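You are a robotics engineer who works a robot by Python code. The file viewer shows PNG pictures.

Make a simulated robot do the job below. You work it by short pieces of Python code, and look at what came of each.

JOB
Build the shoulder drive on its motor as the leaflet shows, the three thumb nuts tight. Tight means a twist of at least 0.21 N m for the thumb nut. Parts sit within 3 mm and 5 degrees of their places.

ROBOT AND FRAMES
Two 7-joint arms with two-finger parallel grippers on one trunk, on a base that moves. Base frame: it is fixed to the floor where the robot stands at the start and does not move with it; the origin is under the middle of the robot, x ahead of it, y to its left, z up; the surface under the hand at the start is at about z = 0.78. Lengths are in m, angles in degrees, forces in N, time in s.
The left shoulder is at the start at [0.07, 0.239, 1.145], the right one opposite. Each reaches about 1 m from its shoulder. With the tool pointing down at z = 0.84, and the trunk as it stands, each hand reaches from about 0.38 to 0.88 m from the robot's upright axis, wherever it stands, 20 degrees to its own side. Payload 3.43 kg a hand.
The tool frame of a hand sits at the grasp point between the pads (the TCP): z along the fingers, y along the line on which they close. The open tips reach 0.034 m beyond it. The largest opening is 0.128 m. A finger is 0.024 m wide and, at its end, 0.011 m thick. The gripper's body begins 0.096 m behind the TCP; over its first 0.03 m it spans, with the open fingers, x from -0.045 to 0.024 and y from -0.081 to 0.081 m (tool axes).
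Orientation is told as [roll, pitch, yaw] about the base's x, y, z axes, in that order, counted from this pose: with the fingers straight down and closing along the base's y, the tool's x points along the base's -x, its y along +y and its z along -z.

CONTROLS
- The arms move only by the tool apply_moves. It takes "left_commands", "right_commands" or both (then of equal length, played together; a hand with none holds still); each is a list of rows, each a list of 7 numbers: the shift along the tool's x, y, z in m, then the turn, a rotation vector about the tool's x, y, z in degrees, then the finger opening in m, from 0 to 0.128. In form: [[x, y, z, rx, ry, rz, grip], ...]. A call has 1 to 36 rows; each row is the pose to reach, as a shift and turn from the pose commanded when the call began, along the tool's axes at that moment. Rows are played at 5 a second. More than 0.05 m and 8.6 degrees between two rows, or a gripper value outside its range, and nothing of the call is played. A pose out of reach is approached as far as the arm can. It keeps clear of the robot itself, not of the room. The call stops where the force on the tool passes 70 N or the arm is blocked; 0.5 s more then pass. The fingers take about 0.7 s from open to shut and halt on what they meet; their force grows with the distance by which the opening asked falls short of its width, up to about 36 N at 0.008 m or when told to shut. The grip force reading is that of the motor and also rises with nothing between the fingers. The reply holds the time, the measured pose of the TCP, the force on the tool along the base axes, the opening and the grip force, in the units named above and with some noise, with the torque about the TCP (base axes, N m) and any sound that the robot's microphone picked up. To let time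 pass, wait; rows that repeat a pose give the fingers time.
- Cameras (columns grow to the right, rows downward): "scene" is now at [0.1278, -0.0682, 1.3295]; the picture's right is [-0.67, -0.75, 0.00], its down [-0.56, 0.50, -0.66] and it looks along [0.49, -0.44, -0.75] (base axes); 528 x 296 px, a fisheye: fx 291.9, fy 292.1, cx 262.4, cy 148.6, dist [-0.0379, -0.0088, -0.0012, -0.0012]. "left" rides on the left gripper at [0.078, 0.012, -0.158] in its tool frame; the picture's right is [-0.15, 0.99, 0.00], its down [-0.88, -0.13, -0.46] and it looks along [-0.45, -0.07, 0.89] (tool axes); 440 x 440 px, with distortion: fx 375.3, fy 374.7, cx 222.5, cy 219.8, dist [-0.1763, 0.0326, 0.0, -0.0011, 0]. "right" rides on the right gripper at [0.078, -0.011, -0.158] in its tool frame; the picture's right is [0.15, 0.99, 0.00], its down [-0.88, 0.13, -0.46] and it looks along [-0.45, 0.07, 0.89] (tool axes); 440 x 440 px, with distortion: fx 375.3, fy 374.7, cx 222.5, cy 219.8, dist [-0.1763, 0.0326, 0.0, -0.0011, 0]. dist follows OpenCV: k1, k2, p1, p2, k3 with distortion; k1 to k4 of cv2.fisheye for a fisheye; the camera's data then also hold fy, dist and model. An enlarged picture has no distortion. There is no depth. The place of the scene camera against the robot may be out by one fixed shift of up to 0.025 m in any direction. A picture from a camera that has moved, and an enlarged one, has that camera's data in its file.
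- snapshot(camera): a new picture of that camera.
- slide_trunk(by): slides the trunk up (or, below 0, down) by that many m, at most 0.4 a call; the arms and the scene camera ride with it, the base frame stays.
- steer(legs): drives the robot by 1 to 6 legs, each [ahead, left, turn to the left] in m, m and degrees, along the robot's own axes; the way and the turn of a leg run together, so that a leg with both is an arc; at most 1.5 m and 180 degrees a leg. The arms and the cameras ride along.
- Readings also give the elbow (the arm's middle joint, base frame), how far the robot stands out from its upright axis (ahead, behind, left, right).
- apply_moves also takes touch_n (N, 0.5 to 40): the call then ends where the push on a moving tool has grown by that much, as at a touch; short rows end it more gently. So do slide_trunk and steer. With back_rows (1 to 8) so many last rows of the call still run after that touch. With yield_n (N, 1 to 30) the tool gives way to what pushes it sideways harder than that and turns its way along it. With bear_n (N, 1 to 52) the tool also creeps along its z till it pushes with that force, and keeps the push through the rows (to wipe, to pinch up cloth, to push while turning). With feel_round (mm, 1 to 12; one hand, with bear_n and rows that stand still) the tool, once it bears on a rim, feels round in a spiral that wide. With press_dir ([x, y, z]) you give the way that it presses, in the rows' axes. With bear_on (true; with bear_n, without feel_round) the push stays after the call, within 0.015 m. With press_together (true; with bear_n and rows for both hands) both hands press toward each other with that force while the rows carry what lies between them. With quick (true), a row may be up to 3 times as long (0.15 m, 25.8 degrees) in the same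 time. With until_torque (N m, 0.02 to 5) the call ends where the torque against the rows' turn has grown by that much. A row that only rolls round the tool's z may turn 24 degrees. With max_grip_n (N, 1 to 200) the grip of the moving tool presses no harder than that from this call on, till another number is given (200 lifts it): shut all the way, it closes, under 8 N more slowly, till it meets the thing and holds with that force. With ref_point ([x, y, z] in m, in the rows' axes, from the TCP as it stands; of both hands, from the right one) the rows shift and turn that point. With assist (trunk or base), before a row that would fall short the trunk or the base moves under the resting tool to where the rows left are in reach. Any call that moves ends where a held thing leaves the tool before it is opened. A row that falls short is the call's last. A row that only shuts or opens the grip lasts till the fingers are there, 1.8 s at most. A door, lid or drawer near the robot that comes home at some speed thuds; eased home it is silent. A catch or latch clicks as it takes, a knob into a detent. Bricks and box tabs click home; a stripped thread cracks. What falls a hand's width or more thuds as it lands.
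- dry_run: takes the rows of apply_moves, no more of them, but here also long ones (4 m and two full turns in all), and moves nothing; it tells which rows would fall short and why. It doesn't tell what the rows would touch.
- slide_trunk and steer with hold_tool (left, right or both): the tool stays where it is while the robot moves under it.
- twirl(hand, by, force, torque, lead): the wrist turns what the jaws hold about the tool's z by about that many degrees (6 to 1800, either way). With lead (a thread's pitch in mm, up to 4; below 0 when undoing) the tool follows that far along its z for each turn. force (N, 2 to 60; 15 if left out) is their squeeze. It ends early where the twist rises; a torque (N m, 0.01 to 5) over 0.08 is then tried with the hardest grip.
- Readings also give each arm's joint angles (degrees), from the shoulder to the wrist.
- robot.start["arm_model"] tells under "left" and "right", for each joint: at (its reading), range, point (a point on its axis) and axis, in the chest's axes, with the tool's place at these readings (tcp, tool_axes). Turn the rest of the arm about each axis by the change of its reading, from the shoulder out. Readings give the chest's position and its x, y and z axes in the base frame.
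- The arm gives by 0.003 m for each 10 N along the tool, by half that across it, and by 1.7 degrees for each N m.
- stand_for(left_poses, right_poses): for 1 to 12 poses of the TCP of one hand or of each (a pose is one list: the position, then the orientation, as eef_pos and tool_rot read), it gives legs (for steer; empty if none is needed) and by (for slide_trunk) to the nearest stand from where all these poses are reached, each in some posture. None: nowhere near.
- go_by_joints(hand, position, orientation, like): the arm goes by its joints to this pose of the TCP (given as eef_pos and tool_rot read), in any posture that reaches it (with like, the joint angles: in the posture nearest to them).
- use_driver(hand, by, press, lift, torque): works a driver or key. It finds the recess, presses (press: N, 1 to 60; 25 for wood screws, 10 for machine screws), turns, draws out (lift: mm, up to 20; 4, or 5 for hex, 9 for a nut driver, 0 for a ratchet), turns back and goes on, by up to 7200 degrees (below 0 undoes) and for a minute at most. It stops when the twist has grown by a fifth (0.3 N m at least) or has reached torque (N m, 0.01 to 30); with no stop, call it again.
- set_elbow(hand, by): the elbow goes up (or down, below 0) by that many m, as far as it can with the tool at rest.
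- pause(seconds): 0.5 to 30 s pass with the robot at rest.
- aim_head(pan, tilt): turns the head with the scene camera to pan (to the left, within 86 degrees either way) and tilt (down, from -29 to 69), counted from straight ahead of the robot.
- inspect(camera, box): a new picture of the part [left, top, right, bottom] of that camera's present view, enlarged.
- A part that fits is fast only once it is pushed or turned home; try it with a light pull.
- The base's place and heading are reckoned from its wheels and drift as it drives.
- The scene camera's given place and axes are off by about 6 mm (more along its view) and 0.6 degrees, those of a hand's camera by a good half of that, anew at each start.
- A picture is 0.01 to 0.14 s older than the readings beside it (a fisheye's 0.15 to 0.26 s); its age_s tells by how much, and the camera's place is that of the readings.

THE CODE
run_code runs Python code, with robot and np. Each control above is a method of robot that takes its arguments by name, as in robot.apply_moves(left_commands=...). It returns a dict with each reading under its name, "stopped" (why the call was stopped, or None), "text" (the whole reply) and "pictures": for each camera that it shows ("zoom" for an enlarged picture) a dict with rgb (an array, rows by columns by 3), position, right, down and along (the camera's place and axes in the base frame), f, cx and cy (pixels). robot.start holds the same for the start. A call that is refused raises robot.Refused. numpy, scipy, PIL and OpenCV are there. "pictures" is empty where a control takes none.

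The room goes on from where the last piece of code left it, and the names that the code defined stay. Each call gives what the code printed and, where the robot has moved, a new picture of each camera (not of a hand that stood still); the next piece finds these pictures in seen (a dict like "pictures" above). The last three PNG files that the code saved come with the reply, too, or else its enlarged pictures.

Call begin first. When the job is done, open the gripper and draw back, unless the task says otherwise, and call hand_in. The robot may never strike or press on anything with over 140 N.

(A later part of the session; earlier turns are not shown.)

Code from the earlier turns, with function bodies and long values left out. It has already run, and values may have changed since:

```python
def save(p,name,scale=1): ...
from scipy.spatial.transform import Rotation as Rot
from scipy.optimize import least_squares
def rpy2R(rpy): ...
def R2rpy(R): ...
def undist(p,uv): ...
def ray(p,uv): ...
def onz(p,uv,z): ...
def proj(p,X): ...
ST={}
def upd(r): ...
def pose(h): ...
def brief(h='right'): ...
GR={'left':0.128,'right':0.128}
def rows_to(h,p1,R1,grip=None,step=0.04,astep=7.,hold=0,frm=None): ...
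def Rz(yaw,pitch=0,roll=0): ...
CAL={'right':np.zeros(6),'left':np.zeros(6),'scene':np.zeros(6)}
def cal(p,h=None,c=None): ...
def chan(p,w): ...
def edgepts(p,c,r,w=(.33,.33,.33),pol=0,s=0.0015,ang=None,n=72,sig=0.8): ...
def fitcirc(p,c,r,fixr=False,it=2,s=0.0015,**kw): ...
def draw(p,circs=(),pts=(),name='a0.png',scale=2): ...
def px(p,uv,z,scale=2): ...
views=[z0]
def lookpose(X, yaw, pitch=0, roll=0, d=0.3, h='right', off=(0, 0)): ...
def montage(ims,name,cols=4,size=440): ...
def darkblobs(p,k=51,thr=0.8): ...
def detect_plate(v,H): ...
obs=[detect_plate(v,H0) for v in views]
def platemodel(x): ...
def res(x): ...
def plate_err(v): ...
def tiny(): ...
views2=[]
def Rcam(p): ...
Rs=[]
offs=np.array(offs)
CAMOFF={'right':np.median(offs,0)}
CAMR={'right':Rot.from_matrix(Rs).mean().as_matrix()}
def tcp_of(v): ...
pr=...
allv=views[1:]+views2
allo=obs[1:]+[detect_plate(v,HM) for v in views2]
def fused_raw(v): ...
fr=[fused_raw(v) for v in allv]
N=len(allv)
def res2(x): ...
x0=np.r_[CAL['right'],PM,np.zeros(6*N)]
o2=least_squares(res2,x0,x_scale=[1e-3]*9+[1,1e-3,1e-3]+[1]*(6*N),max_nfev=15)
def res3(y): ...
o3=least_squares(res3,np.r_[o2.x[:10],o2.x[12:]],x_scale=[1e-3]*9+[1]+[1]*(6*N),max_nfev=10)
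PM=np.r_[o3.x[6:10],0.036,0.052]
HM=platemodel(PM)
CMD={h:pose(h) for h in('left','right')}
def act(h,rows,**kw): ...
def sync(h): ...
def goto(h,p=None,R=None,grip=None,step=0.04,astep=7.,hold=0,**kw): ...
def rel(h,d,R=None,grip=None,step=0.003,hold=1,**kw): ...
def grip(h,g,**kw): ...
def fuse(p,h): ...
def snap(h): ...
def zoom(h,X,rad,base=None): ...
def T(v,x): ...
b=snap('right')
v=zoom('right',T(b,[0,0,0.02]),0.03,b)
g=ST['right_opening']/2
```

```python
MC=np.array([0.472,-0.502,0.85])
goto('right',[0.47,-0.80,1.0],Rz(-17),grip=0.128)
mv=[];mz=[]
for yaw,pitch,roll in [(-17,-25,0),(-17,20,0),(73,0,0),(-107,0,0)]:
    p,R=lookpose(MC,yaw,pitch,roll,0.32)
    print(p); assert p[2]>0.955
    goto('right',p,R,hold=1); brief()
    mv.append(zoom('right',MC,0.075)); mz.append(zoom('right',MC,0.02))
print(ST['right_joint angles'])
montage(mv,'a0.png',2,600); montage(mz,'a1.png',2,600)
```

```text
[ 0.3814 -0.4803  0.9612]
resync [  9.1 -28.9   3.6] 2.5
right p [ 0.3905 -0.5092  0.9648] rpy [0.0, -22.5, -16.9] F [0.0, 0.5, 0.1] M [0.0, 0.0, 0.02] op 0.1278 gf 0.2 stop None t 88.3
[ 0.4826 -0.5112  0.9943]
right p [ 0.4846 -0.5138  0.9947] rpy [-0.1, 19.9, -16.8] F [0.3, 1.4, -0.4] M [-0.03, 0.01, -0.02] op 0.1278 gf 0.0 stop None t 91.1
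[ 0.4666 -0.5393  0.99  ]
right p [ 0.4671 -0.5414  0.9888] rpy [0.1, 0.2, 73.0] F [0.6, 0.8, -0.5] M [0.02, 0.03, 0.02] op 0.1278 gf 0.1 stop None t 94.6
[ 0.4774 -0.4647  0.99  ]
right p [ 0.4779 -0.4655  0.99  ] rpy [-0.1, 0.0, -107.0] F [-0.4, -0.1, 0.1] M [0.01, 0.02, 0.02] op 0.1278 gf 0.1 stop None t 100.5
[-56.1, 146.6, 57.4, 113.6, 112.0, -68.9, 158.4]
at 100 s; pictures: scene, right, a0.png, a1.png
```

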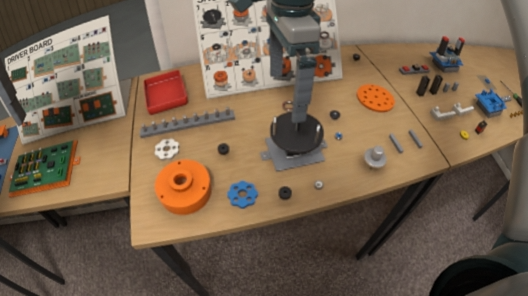

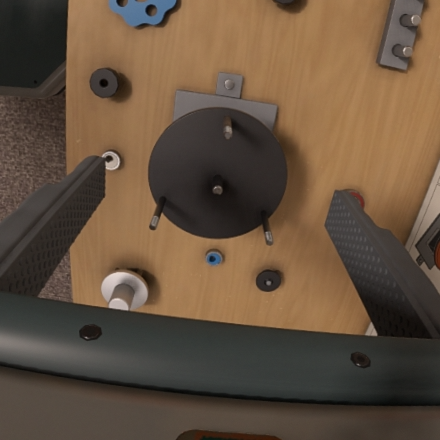

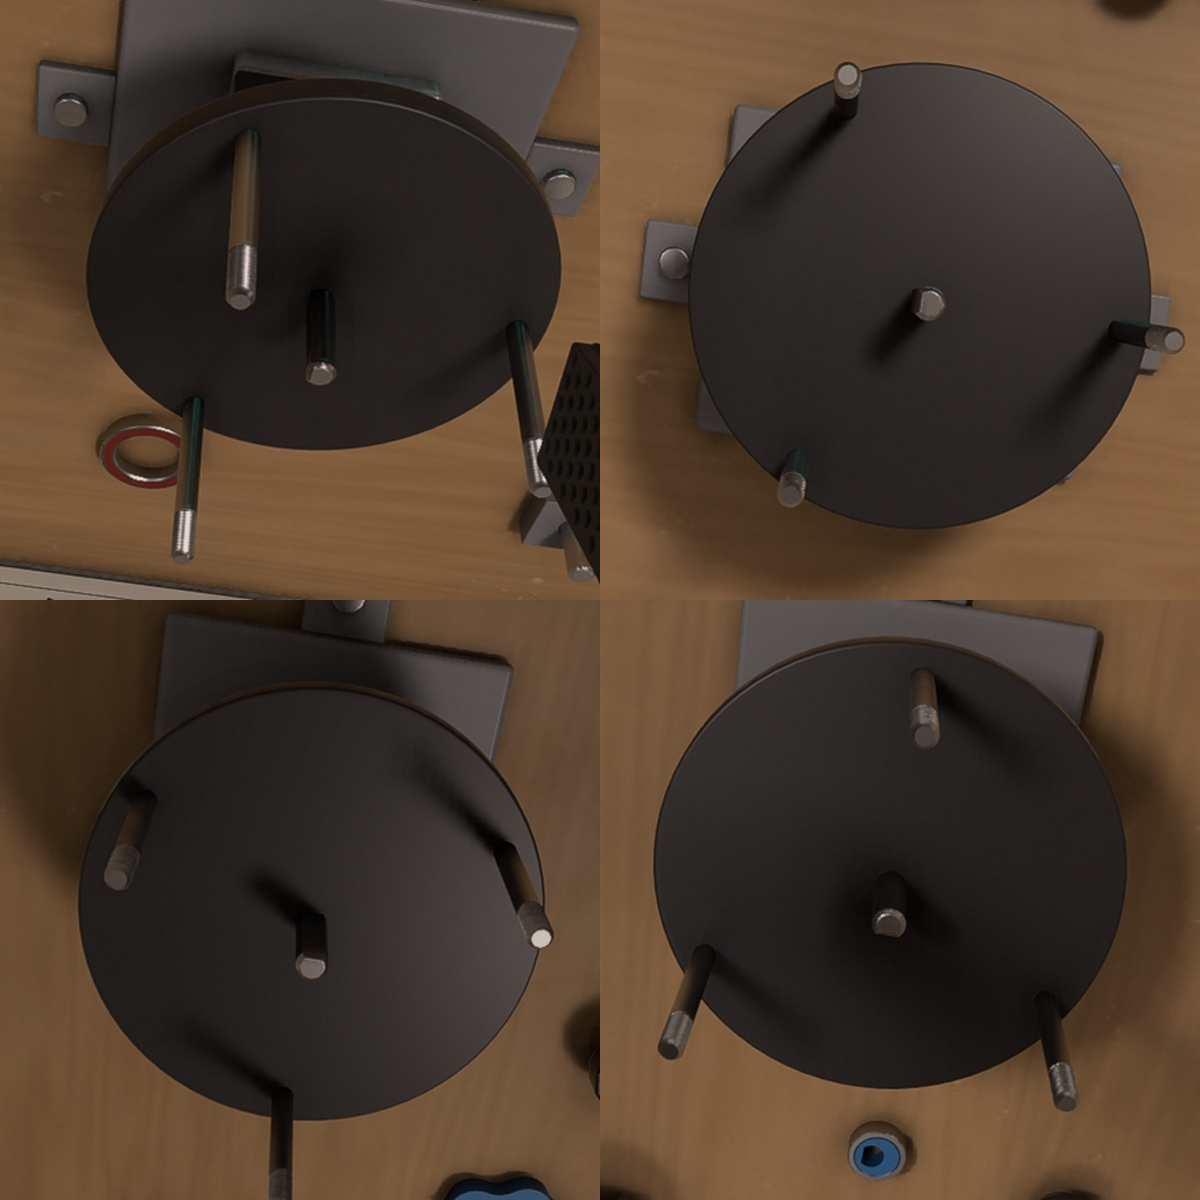

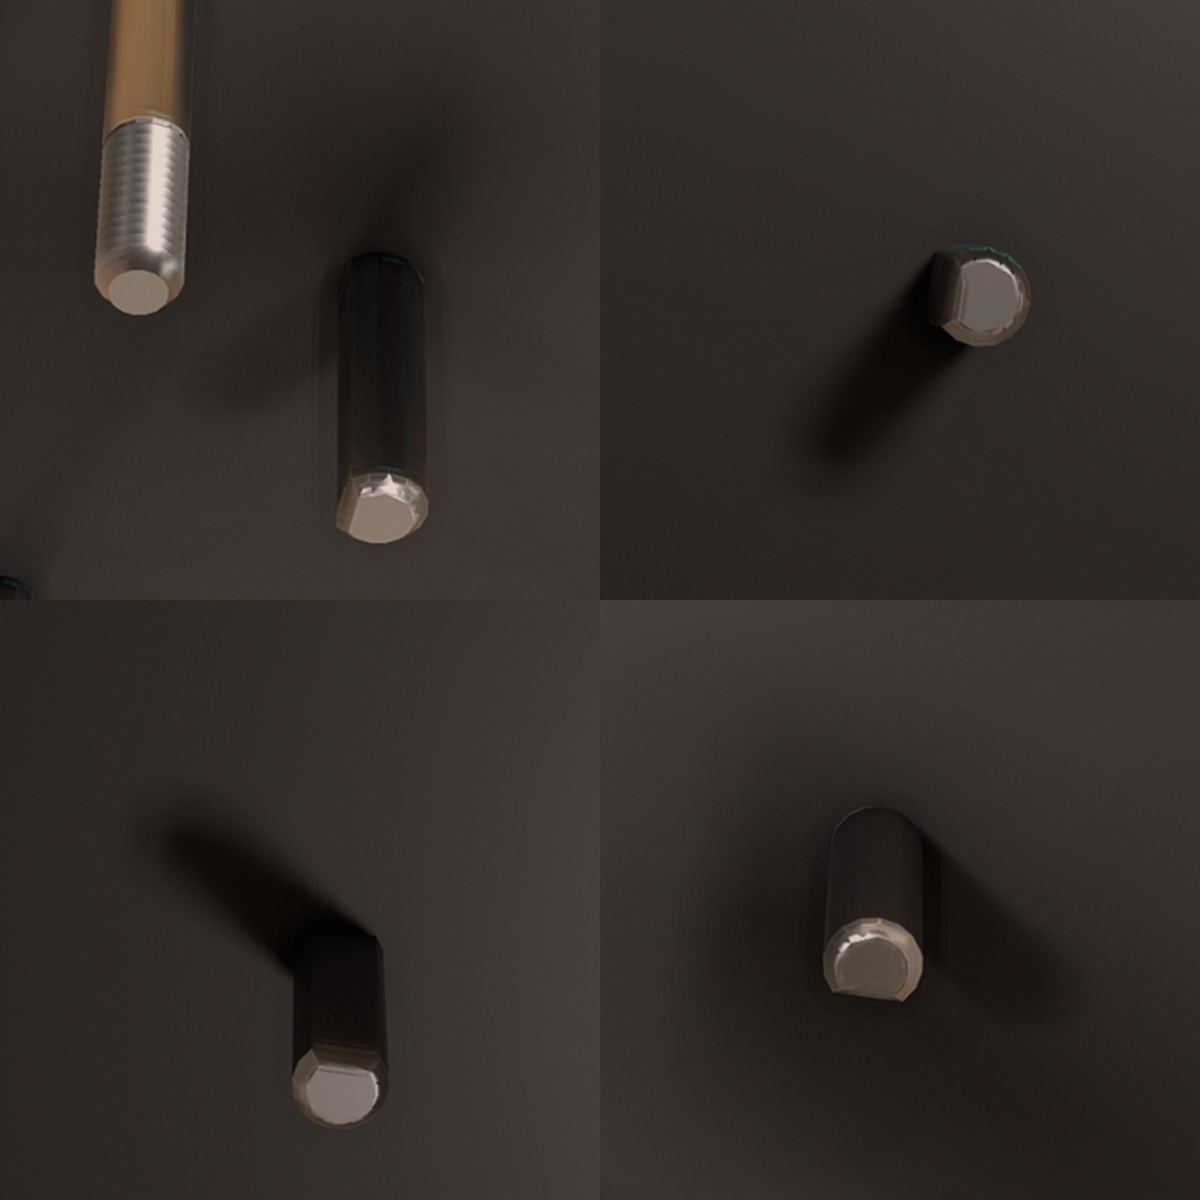

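```python
def tri(obs_):
    A=np.zeros((3,3));b=np.zeros(3);L=[]
    for p,uv in obs_:
        d=ray(p,uv)[0];M=np.eye(3)-np.outer(d,d);A+=M;b+=M@p['position'];L.append((M,p['position']))
    X=np.linalg.solve(A,b)
    return X,np.array([np.linalg.norm(M@(X-o))*1000 for M,o in L]).round(2)
def mp(uv,size=600): return (np.array(uv,float)%size+.5)*440/size-.5
S1=tri([(mv[0],mp((239.5,300))),(mv[1],mp((848,75))),(mv[2],mp((540.5,938))),(mv[3],mp((669,1049)))])
S2=tri([(mv[0],mp((182,556))),(mv[1],mp((790.5,495))),(mv[2],mp((117,879))),(mv[3],mp((1066,1101)))])
S3=tri([(mv[1],mp((1172,341))),(mv[3],mp((925,734)))])
SH=tri([(mv[0],mp((320,374))),(mv[1],mp((929,303))),(mv[2],mp((311.5,966))),(mv[3],mp((888.5,923)))])
for s in(S1,S2,S3,SH):print(s)
for zf in(0.826,0.83,0.834,0.838):
    print(zf,[ (lambda t:(t[0][:2].round(4),round(t[1],4)))(fitcirc(v,[SH[0][0],SH[0][1],zf],0.06,s=0.004,pol=1,it=3)) for v in mv[1:]])
goto('right',[0.47,-0.55,1.0],Rz(-17))
print(ST['right_joint angles'],ST['right_elbow'])
r=upd(robot.set_elbow(hand='right',by=-0.08)); print(r['stopped'],ST['right_joint angles'],ST['right_elbow']); brief(); print(CMD['right'][0])
tiny()
```

```text
(array([ 0.4197, -0.508 ,  0.9026]), array([0.38, 0.85, 0.39, 0.74]))
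(array([ 0.5061, -0.5344,  0.9022]), array([0.43, 0.81, 0.25, 0.62]))
(array([ 0.4861, -0.4467,  0.9006]), array([0.49, 0.49]))
(array([ 0.4706, -0.4963,  0.8753]), array([0.53, 0.75, 0.38, 0.59]))
0.826 [(array([ 0.4694, -0.4966]), np.float64(0.0616)), (array([ 0.4708, -0.4945]), np.float64(0.0581)), (array([ 0.4687, -0.5014]), np.float64(0.0627))]
0.83 [(array([ 0.4718, -0.4958]), np.float64(0.0633)), (array([ 0.468 , -0.4937]), np.float64(0.059)), (array([ 0.47 , -0.497]), np.float64(0.0591))]
0.834 [(array([ 0.4717, -0.496 ]), np.float64(0.0626)), (array([ 0.4679, -0.4948]), np.float64(0.059)), (array([ 0.4693, -0.4985]), np.float64(0.0611))]
0.838 [(array([ 0.4715, -0.4963]), np.float64(0.0618)), (array([ 0.4706, -0.4926]), np.float64(0.0622)), (array([ 0.4692, -0.4998]), np.float64(0.0622))]
[-56.8, 136.2, 58.7, 110.9, 109.8, -75.8, 58.6] [0.1998, -0.7459, 1.3104]
None [-65.8, 133.3, 71.8, 111.0, 105.1, -84.1, 61.5] [0.2055, -0.7617, 1.2646]
right p [ 0.4695 -0.55    1.0003] rpy [-0.1, 0.0, -17.2] F [0.2, -0.5, -0.3] M [0.02, 0.04, 0.0] op 0.1278 gf 0.0 stop None t 104.6
[ 0.47   -0.5502  1.0003]
at 105 s; pictures: scene, right, t.png
```

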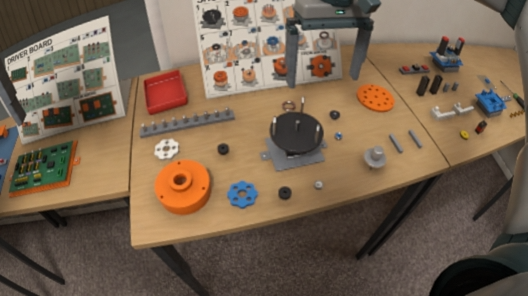

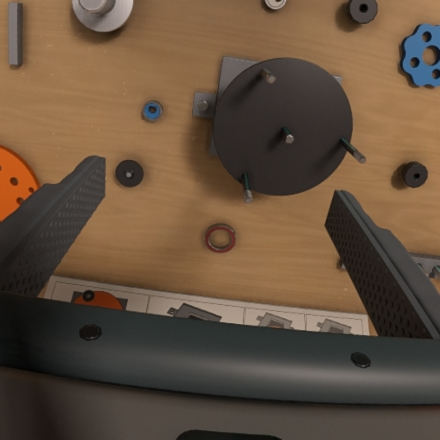

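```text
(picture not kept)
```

```python
goto('right',[0.42,-0.62,1.10],Rz(-17)); goto('right',[0.24,-0.82,1.10],Rz(-17)); print(ST['right_joint angles'],ST['right_elbow'])
try:
    r=upd(robot.go_by_joints(hand='right',position=[0.30,-0.76,1.10],orientation=[0,0,-17],like=[110,70,-90,105,105,-95,40]))
    print(r['text'])
except robot.Refused as e: print(e)
sync('right'); tiny()
```

```text
[-32.2, 94.7, 59.1, 106.6, 102.3, -114.4, 23.3] [-0.0696, -0.8194, 1.1917]
clock: 115.9
left_eef_pos: [0.5494, 0.0504, 1.1302]
left_tool_rot: [0.0, 0.2, -16.9]
left_wrist_force: [0.3, -0.2, 0.2]
left_moment: [-0.01, -0.01, -0.02]
left_opening: 0.1279
left_grip_force: 0.0
left_joint angles: [118.3, 62.0, -87.9, 116.7, 115.1, -107.7, 58.5]
left_elbow: [0.4392, 0.3513, 1.2535]
right_eef_pos: [0.2996, -0.7609, 1.1001]
right_tool_rot: [0.3, 0.1, -16.9]
right_wrist_force: [0.6, 0.4, 0.1]
right_moment: [-0.01, 0.01, -0.02]
right_opening: 0.1278
right_grip_force: 0.1
right_joint angles: [-67.3, 102.6, 95.2, 109.1, 104.8, -113.8, 35.4]
right_elbow: [-0.0002, -0.8254, 1.1915]
trunk travel left (down, up): [-0.625, 0.315]
robot x, y, heading: [0.0036, -0.1478, -16.6]
stands out: [0.519, 0.299, 0.675, 0.724]
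chest position: [0.0101, -0.153, 1.1416]
chest axes: [[0.9587, -0.2842, -0.0031], [0.2842, 0.9588, 0.0004], [0.0028, -0.0013, 1.0]]
head pan, tilt: [-15.0, 50.0]
at 116 s; pictures: scene, right, t.png
```

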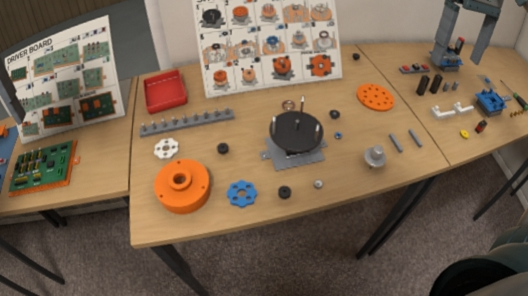

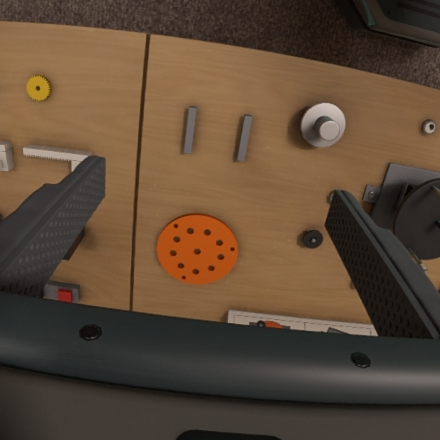

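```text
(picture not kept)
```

```python
AM=robot.start['arm_model']
def fk(h,q):
    m=AM[h]; R=np.eye(3); t=np.zeros(3); pts=[]
    for i in range(7):
        a=np.array(m['axis'][i]);a=a/np.linalg.norm(a);p=np.array(m['point'][i])
        pts.append(R@p+t)
        Ri=Rot.from_rotvec(a*np.radians(q[i]-m['at'][i])).as_matrix()
        t=t+R@(p-Ri@p); R=R@Ri
    C=np.array(ST['chest axes']).T; c=np.array(ST['chest position'])
    return c+C@(R@np.array(m['tcp'])+t),C@R@np.array(m['tool_axes']).T,[c+C@p for p in pts]
def ik(h,p,R,q0,w=0.002):
    rg=np.array(AM[h]['range']); q0=np.clip(np.array(q0,float),rg[:,0]+2,rg[:,1]-2)
    def f(q):
        a,b,_=fk(h,q); return np.r_[(a-p)*100,Rot.from_matrix(b.T@R).as_rotvec()*20,(q-q0)*w]
    o=least_squares(f,q0,bounds=(rg[:,0]+1,rg[:,1]-1))
    return o.x,np.linalg.norm(o.fun[:6])
print(fk('right',ST['right_joint angles'])[0])
for p in([0.30,-0.76,1.10],[0.25,-0.8,1.05],[0.40,-0.65,1.05],[0.47,-0.5,0.9],[0.72,-0.22,0.84],[0.5,-0.82,0.81]):
    q,e=ik('right',np.array(p),Rz(-17),[110,50,-80,105,105,-95,40]); print(p,q.round(0),round(e,3),fk('right',q)[2][3])
```

```text
[ 0.2979 -0.7582  1.1017]
[0.3, -0.76, 1.1] [ 111.   77.  -83.  109.  104. -114.   35.] 0.0 [ 0.0014 -0.8262  1.1919]
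[0.25, -0.8, 1.05] [ 107.   87.  -84.  112.  100. -111.   27.] 0.0 [-0.0639 -0.8228  1.1625]
[0.4, -0.65, 1.05] [ 106.   62.  -88.  112.  103. -102.   52.] 0.0 [ 0.1132 -0.8106  1.2068]
[0.47, -0.5, 0.9] [ 91.  44. -93. 115.  90. -88.  71.] 0.001 [ 0.248  -0.7547  1.1497]
[0.72, -0.22, 0.84] [ 86. -12. -96.  42.  91. -84.  55.] 0.003 [ 0.435  -0.3985  1.1115]
[0.5, -0.82, 0.81] [ 84.  55. -96.  73.  90. -79.  18.] 0.001 [ 0.1691 -0.7959  1.1112]
at 116 s; pictures: none, as the robot has not moved
```

```python
goto('right',[0.235,-0.81,1.05],Rz(-17)); print(ST['right_joint angles'],ST['right_elbow'])
q,e=ik('right',np.array([0.25,-0.8,1.05]),Rz(-17),[107,87,-84,112,100,-111,27])
try:
    r=upd(robot.go_by_joints(hand='right',position=[0.25,-0.8,1.05],orientation=[0,0,-17],like=[float(a) for a in q]))
    print(r['stopped'],ST['right_joint angles'],ST['right_elbow']);brief()
except robot.Refused as e: print(e)
sync('right'); tiny()
```

```text
[-60.4, 90.9, 83.8, 111.9, 99.3, -111.3, 25.3] [-0.0824, -0.8218, 1.1593]
None [-67.4, 93.2, 91.0, 111.4, 100.6, -111.3, 27.0] [-0.0647, -0.8225, 1.1588]
right p [ 0.249  -0.8002  1.0507] rpy [0.5, 0.2, -16.8] F [-0.5, -0.1, 0.8] M [-0.01, 0.03, -0.04] op 0.1278 gf 0.1 stop None t 125.1
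at 125 s; pictures: scene, right, t.png
```

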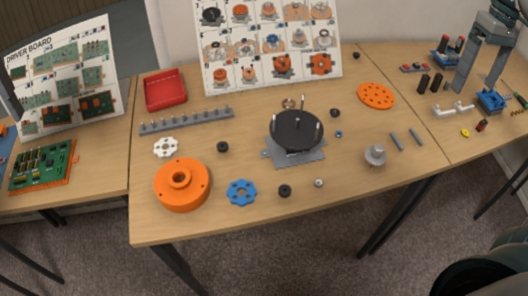

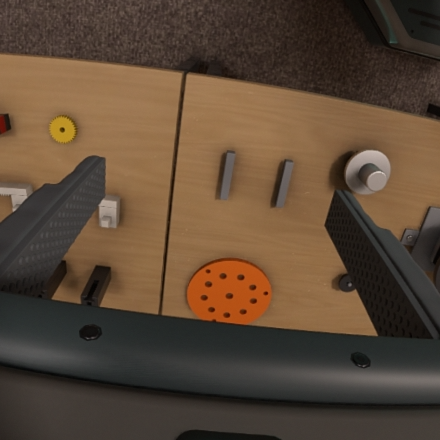

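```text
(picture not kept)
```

```python
print(r['text'][-300:])
goto('right',[0.21,-0.81,0.97],Rz(-17)); print(ST['right_joint angles'],ST['right_elbow'])
r=upd(robot.set_elbow(hand='right',by=-0.08)); print(r['stopped'],ST['right_joint angles'],ST['right_elbow']); brief()
sync('right')
goto('right',[0.30,-0.76,0.97],Rz(-17),step=0.01); print(ST['right_joint angles'],ST['right_elbow']); tiny()
```

```text
588]
trunk travel left (down, up): [-0.624, 0.316]
robot x, y, heading: [0.0036, -0.1478, -16.6]
stands out: [0.519, 0.299, 0.674, 0.735]
chest position: [0.0093, -0.1505, 1.1366]
chest axes: [[0.9587, -0.2842, -0.0027], [0.2843, 0.9587, 0.0006], [0.0024, -0.0013, 1.0]]
head pan, tilt: [-15.0, 50.0]
[-61.3, 85.1, 76.6, 116.9, 94.5, -104.6, 23.6] [-0.1162, -0.8101, 1.1202]
None [-60.5, 85.3, 76.7, 116.7, 94.9, -105.4, 23.7] [-0.1169, -0.8141, 1.1165]
right p [ 0.2114 -0.8095  0.9701] rpy [-0.2, 0.0, -17.4] F [0.0, -0.2, 0.2] M [0.02, 0.01, -0.02] op 0.1278 gf 0.0 stop None t 129.8
[-44.5, 99.7, 52.6, 115.8, 99.1, -93.9, 33.8] [-0.0337, -0.8239, 1.1804]
at 133 s; pictures: scene, right, t.png
```

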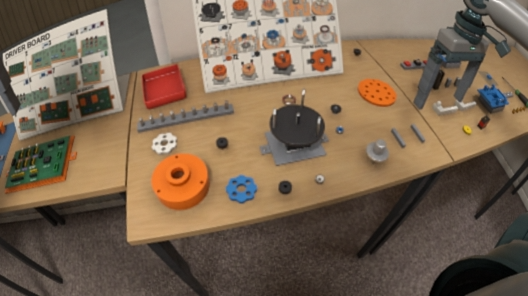

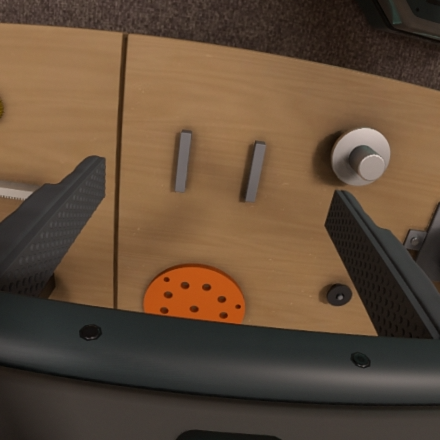

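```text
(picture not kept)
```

```python
goto('right',[0.30,-0.76,1.05],Rz(-17))
r=upd(robot.slide_trunk(by=0.12)); sync('right'); sync('left'); brief()
tp=np.array([0.56,-0.33,1.17])
q,e=ik('right',tp,Rz(-17),[100,10,-80,90,100,-100,70]); print(q,e)
try:
    r=upd(robot.go_by_joints(hand='right',position=list(map(float,tp)),orientation=[0,0,-17],like=[float(a) for a in q]))
    print(r['stopped'],ST['right_joint angles'],ST['right_elbow']);brief()
except robot.Refused as e: print(e)
sync('right'); tiny()
```

```text
right p [ 0.3012 -0.7608  1.1688] rpy [-0.3, -0.2, -16.8] F [0.3, 0.5, -0.7] M [-0.02, 0.02, 0.01] op 0.1278 gf 0.0 stop None t 135.9
[ 101.2743   16.5867  -80.5024   92.3176  101.5822 -101.9889   78.3512] 0.00014847274345472654
None [102.5, 16.7, -81.6, 93.1, 102.5, -101.1, 78.8] [0.3717, -0.6017, 1.336]
right p [ 0.5603 -0.3304  1.1702] rpy [-0.2, -0.1, -16.8] F [-0.1, 0.0, 0.6] M [-0.03, -0.01, 0.01] op 0.1278 gf 0.0 stop None t 144.1
at 144 s; pictures: scene, right, left, t.png
```

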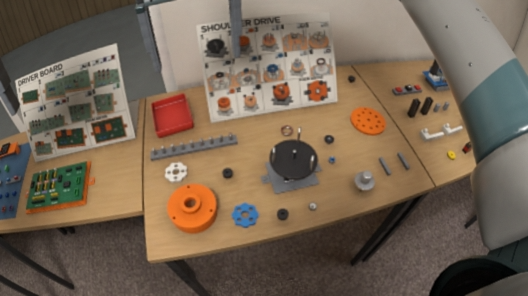

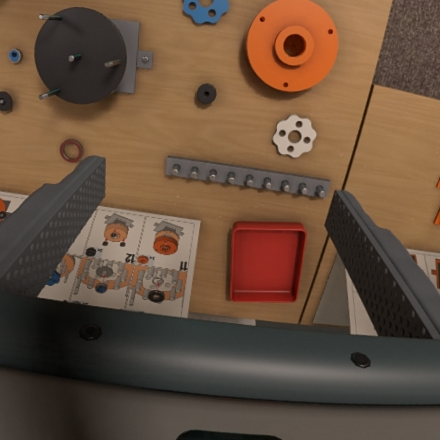

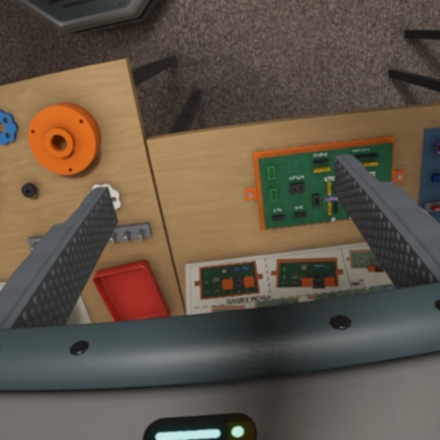

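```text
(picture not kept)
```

```python
r=upd(robot.slide_trunk(by=-0.11)); sync('right'); sync('left'); brief()
def look(X,yaw,pitch=0,roll=0,d=0.28,rads=(0.03,),zmin=0.86,off=(0,0),h='right'):
    p,R=lookpose(X,yaw,pitch,roll,d,h,off)
    assert p[2]>zmin,p
    goto(h,p,R,hold=2); b=snap(h)
    return [zoom(h,X,r,b) for r in rads]
RK=np.array([0.68,-0.315,0.80])
rv=[look(RK,-17,-20,0,0.36,(0.13,))[0],look(RK,-17,0,15,0.36,(0.13,))[0],look(RK,-17,10,-15,0.36,(0.13,))[0]]
print(ST['right_joint angles'])
for i,v in enumerate(rv): save(v,f'a{i}.png',2)
```

```text
right p [ 0.5602 -0.3301  1.0598] rpy [-0.2, -0.1, -16.8] F [-0.2, -1.1, 0.0] M [0.05, 0.01, 0.01] op 0.1278 gf 0.0 stop None t 146.0
[92.4, 17.4, -81.9, 72.3, 106.1, -91.8, 58.4]
at 150 s; pictures: scene, right, left, a0.png, a1.png, a2.png
```

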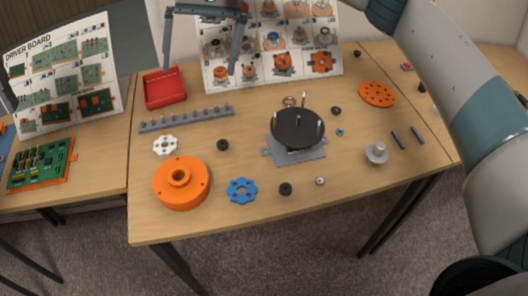

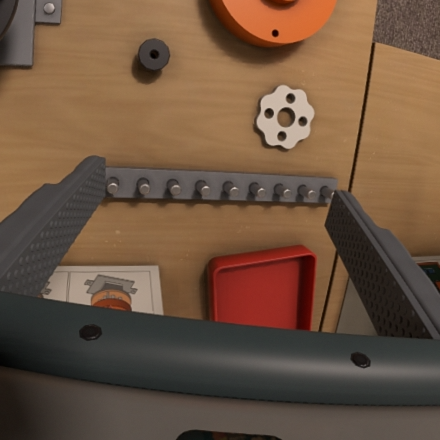

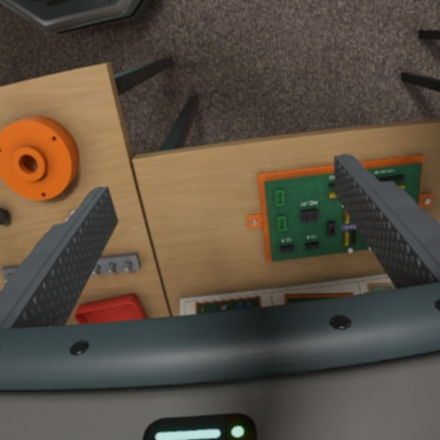

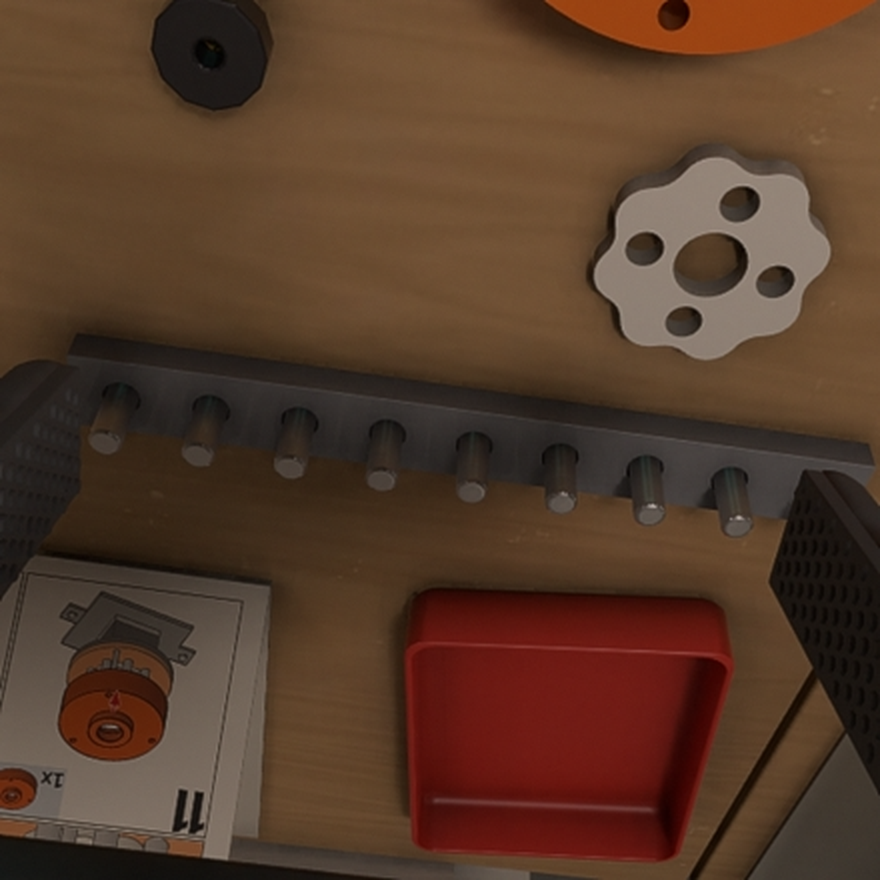

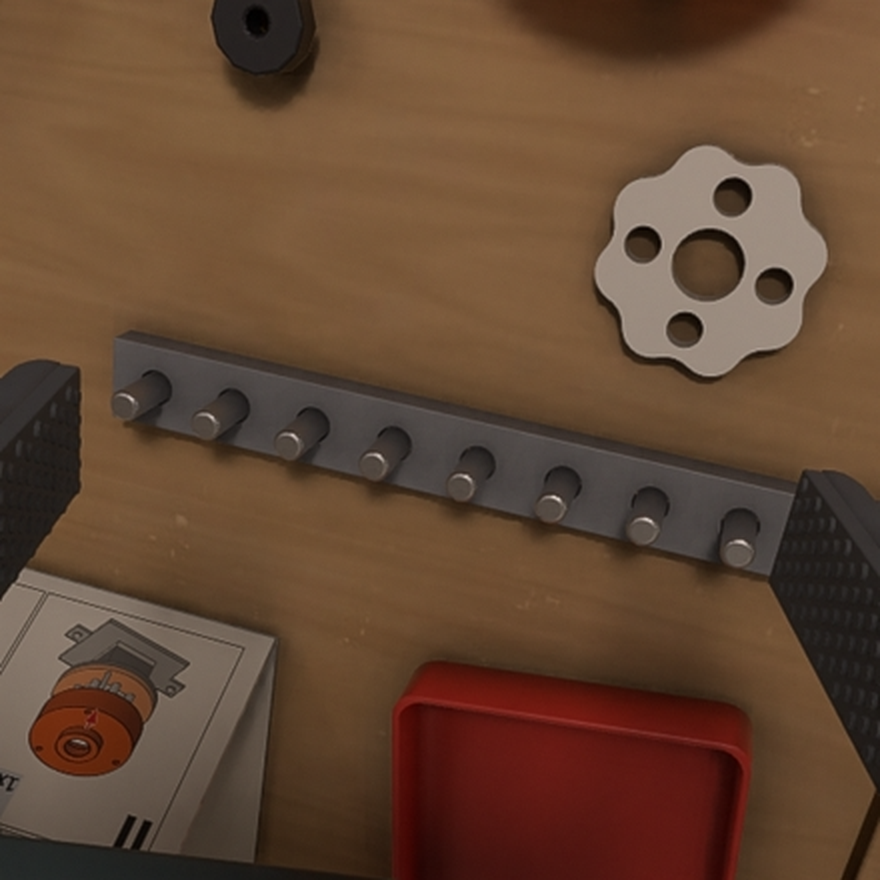

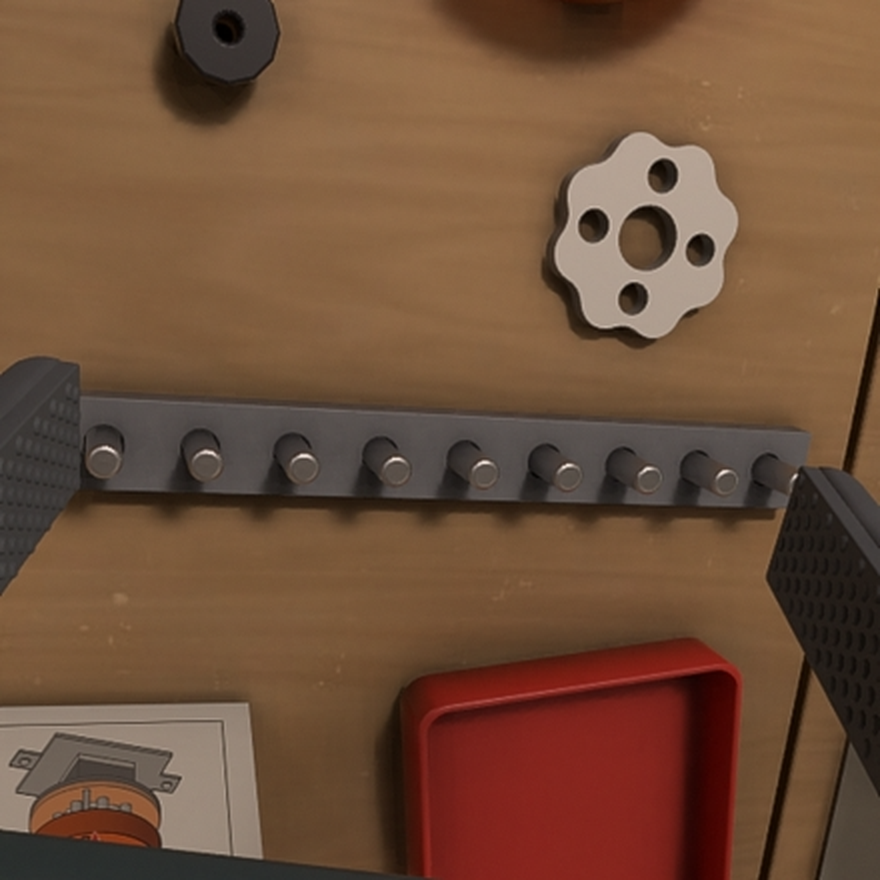

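```python
def h2(uv): return (np.array(uv,float)+.5)/2-.5
A=[(105,441),(198,453),(289,465),(381,478),(471,490),(561,502),(650,513),(738,525)]
B=[(125,405),(205,423),(289,443),(374,463),(461,485),(551,507),(643,529),(738,551)]
C=[(102,461),(206,464),(303,468),(396,470),(483,473),(568,476),(648,478),(725,481)]
PT=[]
for a,b,c in zip(A,B,C):
    t=tri([(rv[0],h2(a)),(rv[1],h2(b)),(rv[2],h2(c))]);print(t);PT.append(t[0])
PT=np.array(PT); print(np.diff(PT,axis=0).mean(0))
WD=tri([(rv[0],h2((711,264))),(rv[1],h2((708,264))),(rv[2],h2((647,238)))]);print(WD)
print('nut2',tri([(rv[0],h2((208,53))),(rv[1],h2((256,21))),(rv[2],h2((229,27)))]))
print('rack hole',tri([(rv[0],h2((474,446))),(rv[1],h2((476,465))),(rv[2],h2((467,459)))]))
print('leaflet corner',tri([(rv[0],h2((271,584))),(rv[1],h2((276,637))),(rv[2],h2((248,703)))]))
print('tray corner',onz(rv[1],h2((400,705)),0.805),onz(rv[1],h2((745,760)),0.805))
wv=[look(WD[0],-17,20,0,0.26,(0.04,))[0],look(WD[0],-17,-20,0,0.28,(0.04,))[0]]
pv=[look(PT[3],-17,-25,0,0.28,(0.025,),zmin=0.87)[0],look(PT[3],-17,0,0,0.25,(0.025,))[0]]
montage(wv+pv,'a0.png',2,600)
```

```text
(array([ 0.6538, -0.414 ,  0.811 ]), array([0.28, 0.44, 0.24]))
(array([ 0.6615, -0.3868,  0.8117]), array([0.39, 0.44, 0.24]))
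(array([ 0.6699, -0.3601,  0.8113]), array([0.39, 0.18, 0.42]))
(array([ 0.6777, -0.333 ,  0.812 ]), array([0.25, 0.15, 0.27]))
(array([ 0.6861, -0.3064,  0.8117]), array([0.22, 0.25, 0.17]))
(array([ 0.6944, -0.2794,  0.8118]), array([0.28, 0.29, 0.23]))
(array([ 0.7025, -0.2525,  0.8116]), array([0.3 , 0.41, 0.2 ]))
(array([ 0.7107, -0.2256,  0.8116]), array([0.2 , 0.21, 0.15]))
[0.0081 0.0269 0.0001]
(array([ 0.6318, -0.2313,  0.7863]), array([0.28, 0.3 , 0.22]))
nut2 (array([ 0.5504, -0.35  ,  0.799 ]), array([0.48, 0.58, 0.34]))
rack hole (array([ 0.6863, -0.306 ,  0.7919]), array([0.83, 0.76, 0.71]))
leaflet corner (array([ 0.7522, -0.3938,  0.7828]), array([0.42, 0.47, 0.26]))
tray corner [ 0.7677 -0.3416  0.805 ] [ 0.787 -0.227  0.805]
at 157 s; pictures: scene, right, a0.png
```

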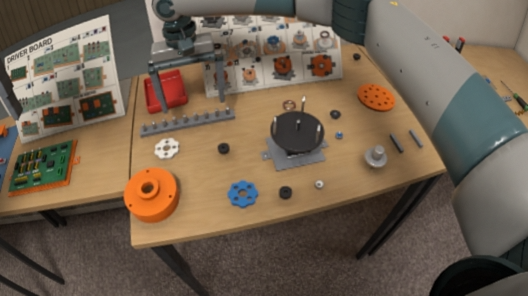

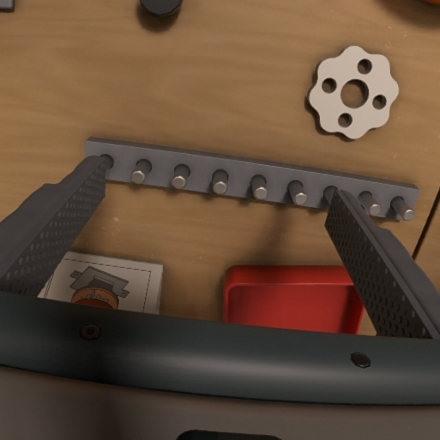

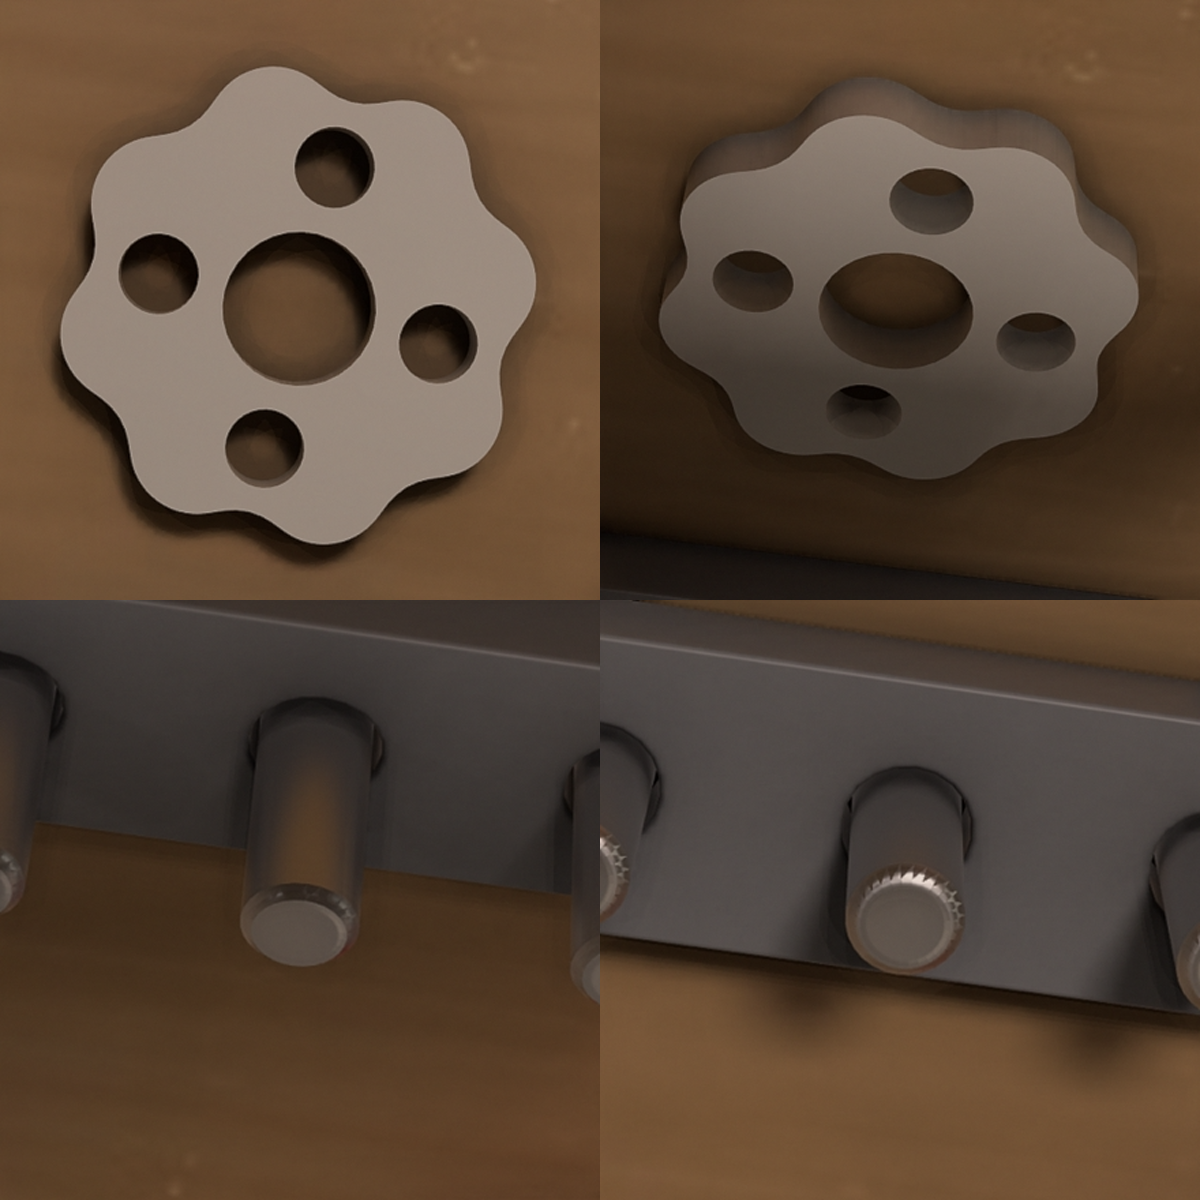

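```python
goto('right',CMD['right'][0]+[0,0,0.08])
S=snap('scene'); c=onz(S,(150,188),0.83); print(c)
CV=np.array([0.52,-0.16,0.825])
cv_=[look(CV,-17,0,0,0.40,(0.11,),zmin=0.93)[0],look(CV,-60,0,0,0.40,(0.11,),zmin=0.93)[0]]
zs=fuse(robot.inspect(camera='scene',box=[100,130,240,270])['pictures']['zoom'],'scene')
montage(cv_+[zs],'a0.png',3,500)
```

```text
[ 0.5243 -0.1732  0.83  ]
at 162 s; pictures: scene, right, a0.png
```

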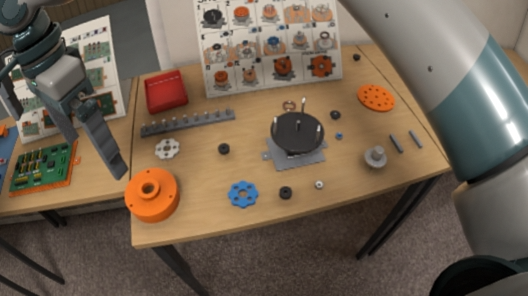

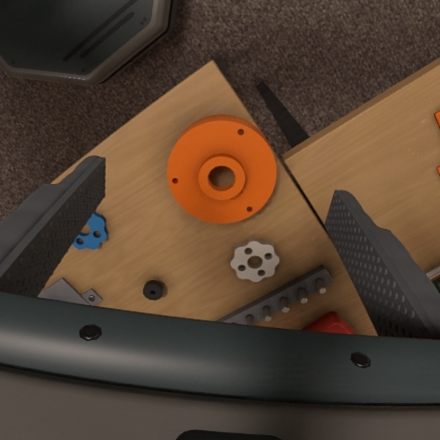

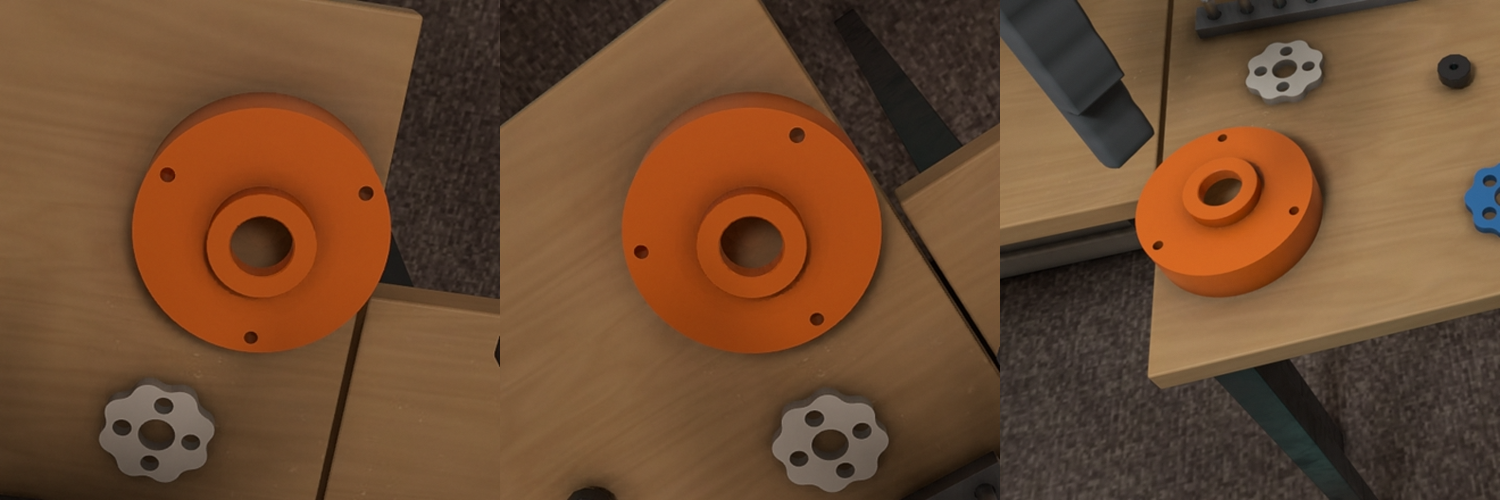

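```python
m5=lambda uv:mp(uv,500)
for a,b in[((167,175),(641,252)),((366,193),(797,135)),((251,337),(817,319)),((261,246),(752,246))]:
    print(tri([(cv_[0],m5(a)),(cv_[1],m5(b))]))
OB={'cover':(0.521,-0.160,0.061,0.845),'motor':(0.4706,-0.4963,0.062,0.903),'mbase':(0.4706,-0.4963,0.09,0.80),'hub':(0.339,-0.634,0.027,0.835),
'plate':(0.504,-0.824,0.061,0.789),'nut1':(0.3815,-0.4086,0.015,0.80),'nut2':(0.5504,-0.35,0.015,0.80),'washer':(0.505,-0.652,0.016,0.80),'wdisc':(0.632,-0.231,0.034,0.788),'bdisc':(0.4285,-0.336,0.034,0.788),
'bcam':(0.448,-0.618,0.011,0.79),'wcam':(0.364,-0.486,0.011,0.79),'bearing':(0.60,-0.575,0.017,0.788),'tray':(0.83,-0.30,0.085,0.81),'other':(0.43,-1.12,0.17,0.93)}
for i in range(9): OB[f'pin{i}']=(*(PT[0]+i*np.array([0.0081,0.0269,0]))[:2],0.012,0.812)
UU=np.array([np.cos(np.radians(-17)),np.sin(np.radians(-17)),0]);VV=np.array([-UU[1],UU[0],0])
def handpts(g):
    o=[]
    for s in(-1,1):
        for z,t in((0.034,0.011),(0.022,0.012),(0.01,0.018),(-0.01,0.02),(-0.04,0.022),(-0.07,0.024)):
            o+=[[x,s*(g/2+y),z] for x in(-.012,0,.012) for y in(0,t)]
    o+=[[x,y,z] for x in(-.045,0.024) for y in np.linspace(-.085,.085,7) for z in(-0.096,-0.13)]+[[0.10,y,-0.14] for y in(-.03,.03)]
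    return np.array(o)
def clear(p,R,g,skip=(),m=0.008):
    X=p+handpts(g)@R.T
    if X[:,2].min()<0.78+m: return 'table'
    for n,(x,y,r,z) in OB.items():
        if n in skip: continue
        if ((np.hypot(X[:,0]-x,X[:,1]-y)<r+m)&(X[:,2]<z+m)).any(): return n
    u=X@UU;v=X@VV
    if ((v<-0.14)&(v>-0.60)&(u>0.82+(X[:,2]-0.78)*0.25)&(X[:,2]<1.05)).any(): return 'leaflet'
def goto(h,p=None,R=None,grip=None,step=0.04,astep=7.,hold=0,chk=True,skip=(),**kw):
    if p is None: p=CMD[h][0]
    if R is None: R=CMD[h][1]
    if chk:
        p0,Rr=CMD[h]
        for L in rows_to(h,p,R,grip,0.008,3,frm=CMD[h]):
            for g in{L[6],GR[h]}:
                c=clear(p0+Rr@np.array(L[:3]),Rr@Rot.from_rotvec(L[3:6],degrees=True).as_matrix(),g,skip)
                if c: raise RuntimeError(f'path near {c} at {p0+Rr@np.array(L[:3])}')
    while True:
        rows=rows_to(h,p,R,grip,step,astep,hold=hold,frm=CMD[h])
        r=act(h,rows[:30] if len(rows)>36 else rows,**kw)
        if r['stopped']: print('STOP:',r['stopped']); return r
        if len(rows)<=36: return r
def rel(h,d,R=None,grip=None,step=0.003,hold=1,chk=False,**kw):
    return goto(h,CMD[h][0]+np.array(d,float),R,grip,step,hold=hold,chk=chk,**kw)
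def travel(h,p,R=None,z=0.965,**kw):
    p=np.array(p,float); p0=CMD[h][0]
    if p0[2]<z-0.003: goto(h,[p0[0],p0[1],z],chk=False)
    goto(h,[p[0],p[1],max(z,p[2])],R,**kw)
    if p[2]<z: goto(h,p,R,**kw)
def look(X,yaw,pitch=0,roll=0,d=0.28,rads=(0.03,),off=(0,0),h='right'):
    p,R=lookpose(X,yaw,pitch,roll,d,h,off)
    try: goto(h,p,R,hold=2)
    except RuntimeError as e: travel(h,p,R,hold=1)
    b=snap(h)
    return [zoom(h,X,r,b) for r in rads]
BD=np.array([0.4285,-0.336,0.787]); WC=np.array([0.364,-0.486,0.787]); BC=np.array([0.448,-0.618,0.787])
bv=[look(BD,-17,20,0,0.27,(0.04,))[0],look(BD,-17,-12,0,0.29,(0.04,))[0]]
wcv=[look(WC,-17,10,0,0.32,(0.02,))[0],look(WC,-17,-12,0,0.27,(0.02,))[0]]
print(ST['right_joint angles'])
montage(bv+wcv,'a0.png',2,600)
```

```text
(array([ 0.4801, -0.1919,  0.8163]), array([0.71, 0.71]))
(array([ 0.5018, -0.1048,  0.8168]), array([0.92, 0.92]))
(array([ 0.5658, -0.167 ,  0.8173]), array([0.96, 0.96]))
(array([ 0.5166, -0.1549,  0.8251]), array([0.74, 0.74]))
resync [ 8.5 -3.1 15.2] 5.6
[94.0, 52.3, -99.8, 144.4, 79.4, -84.6, 93.2]
at 170 s; pictures: scene, right, a0.png
```

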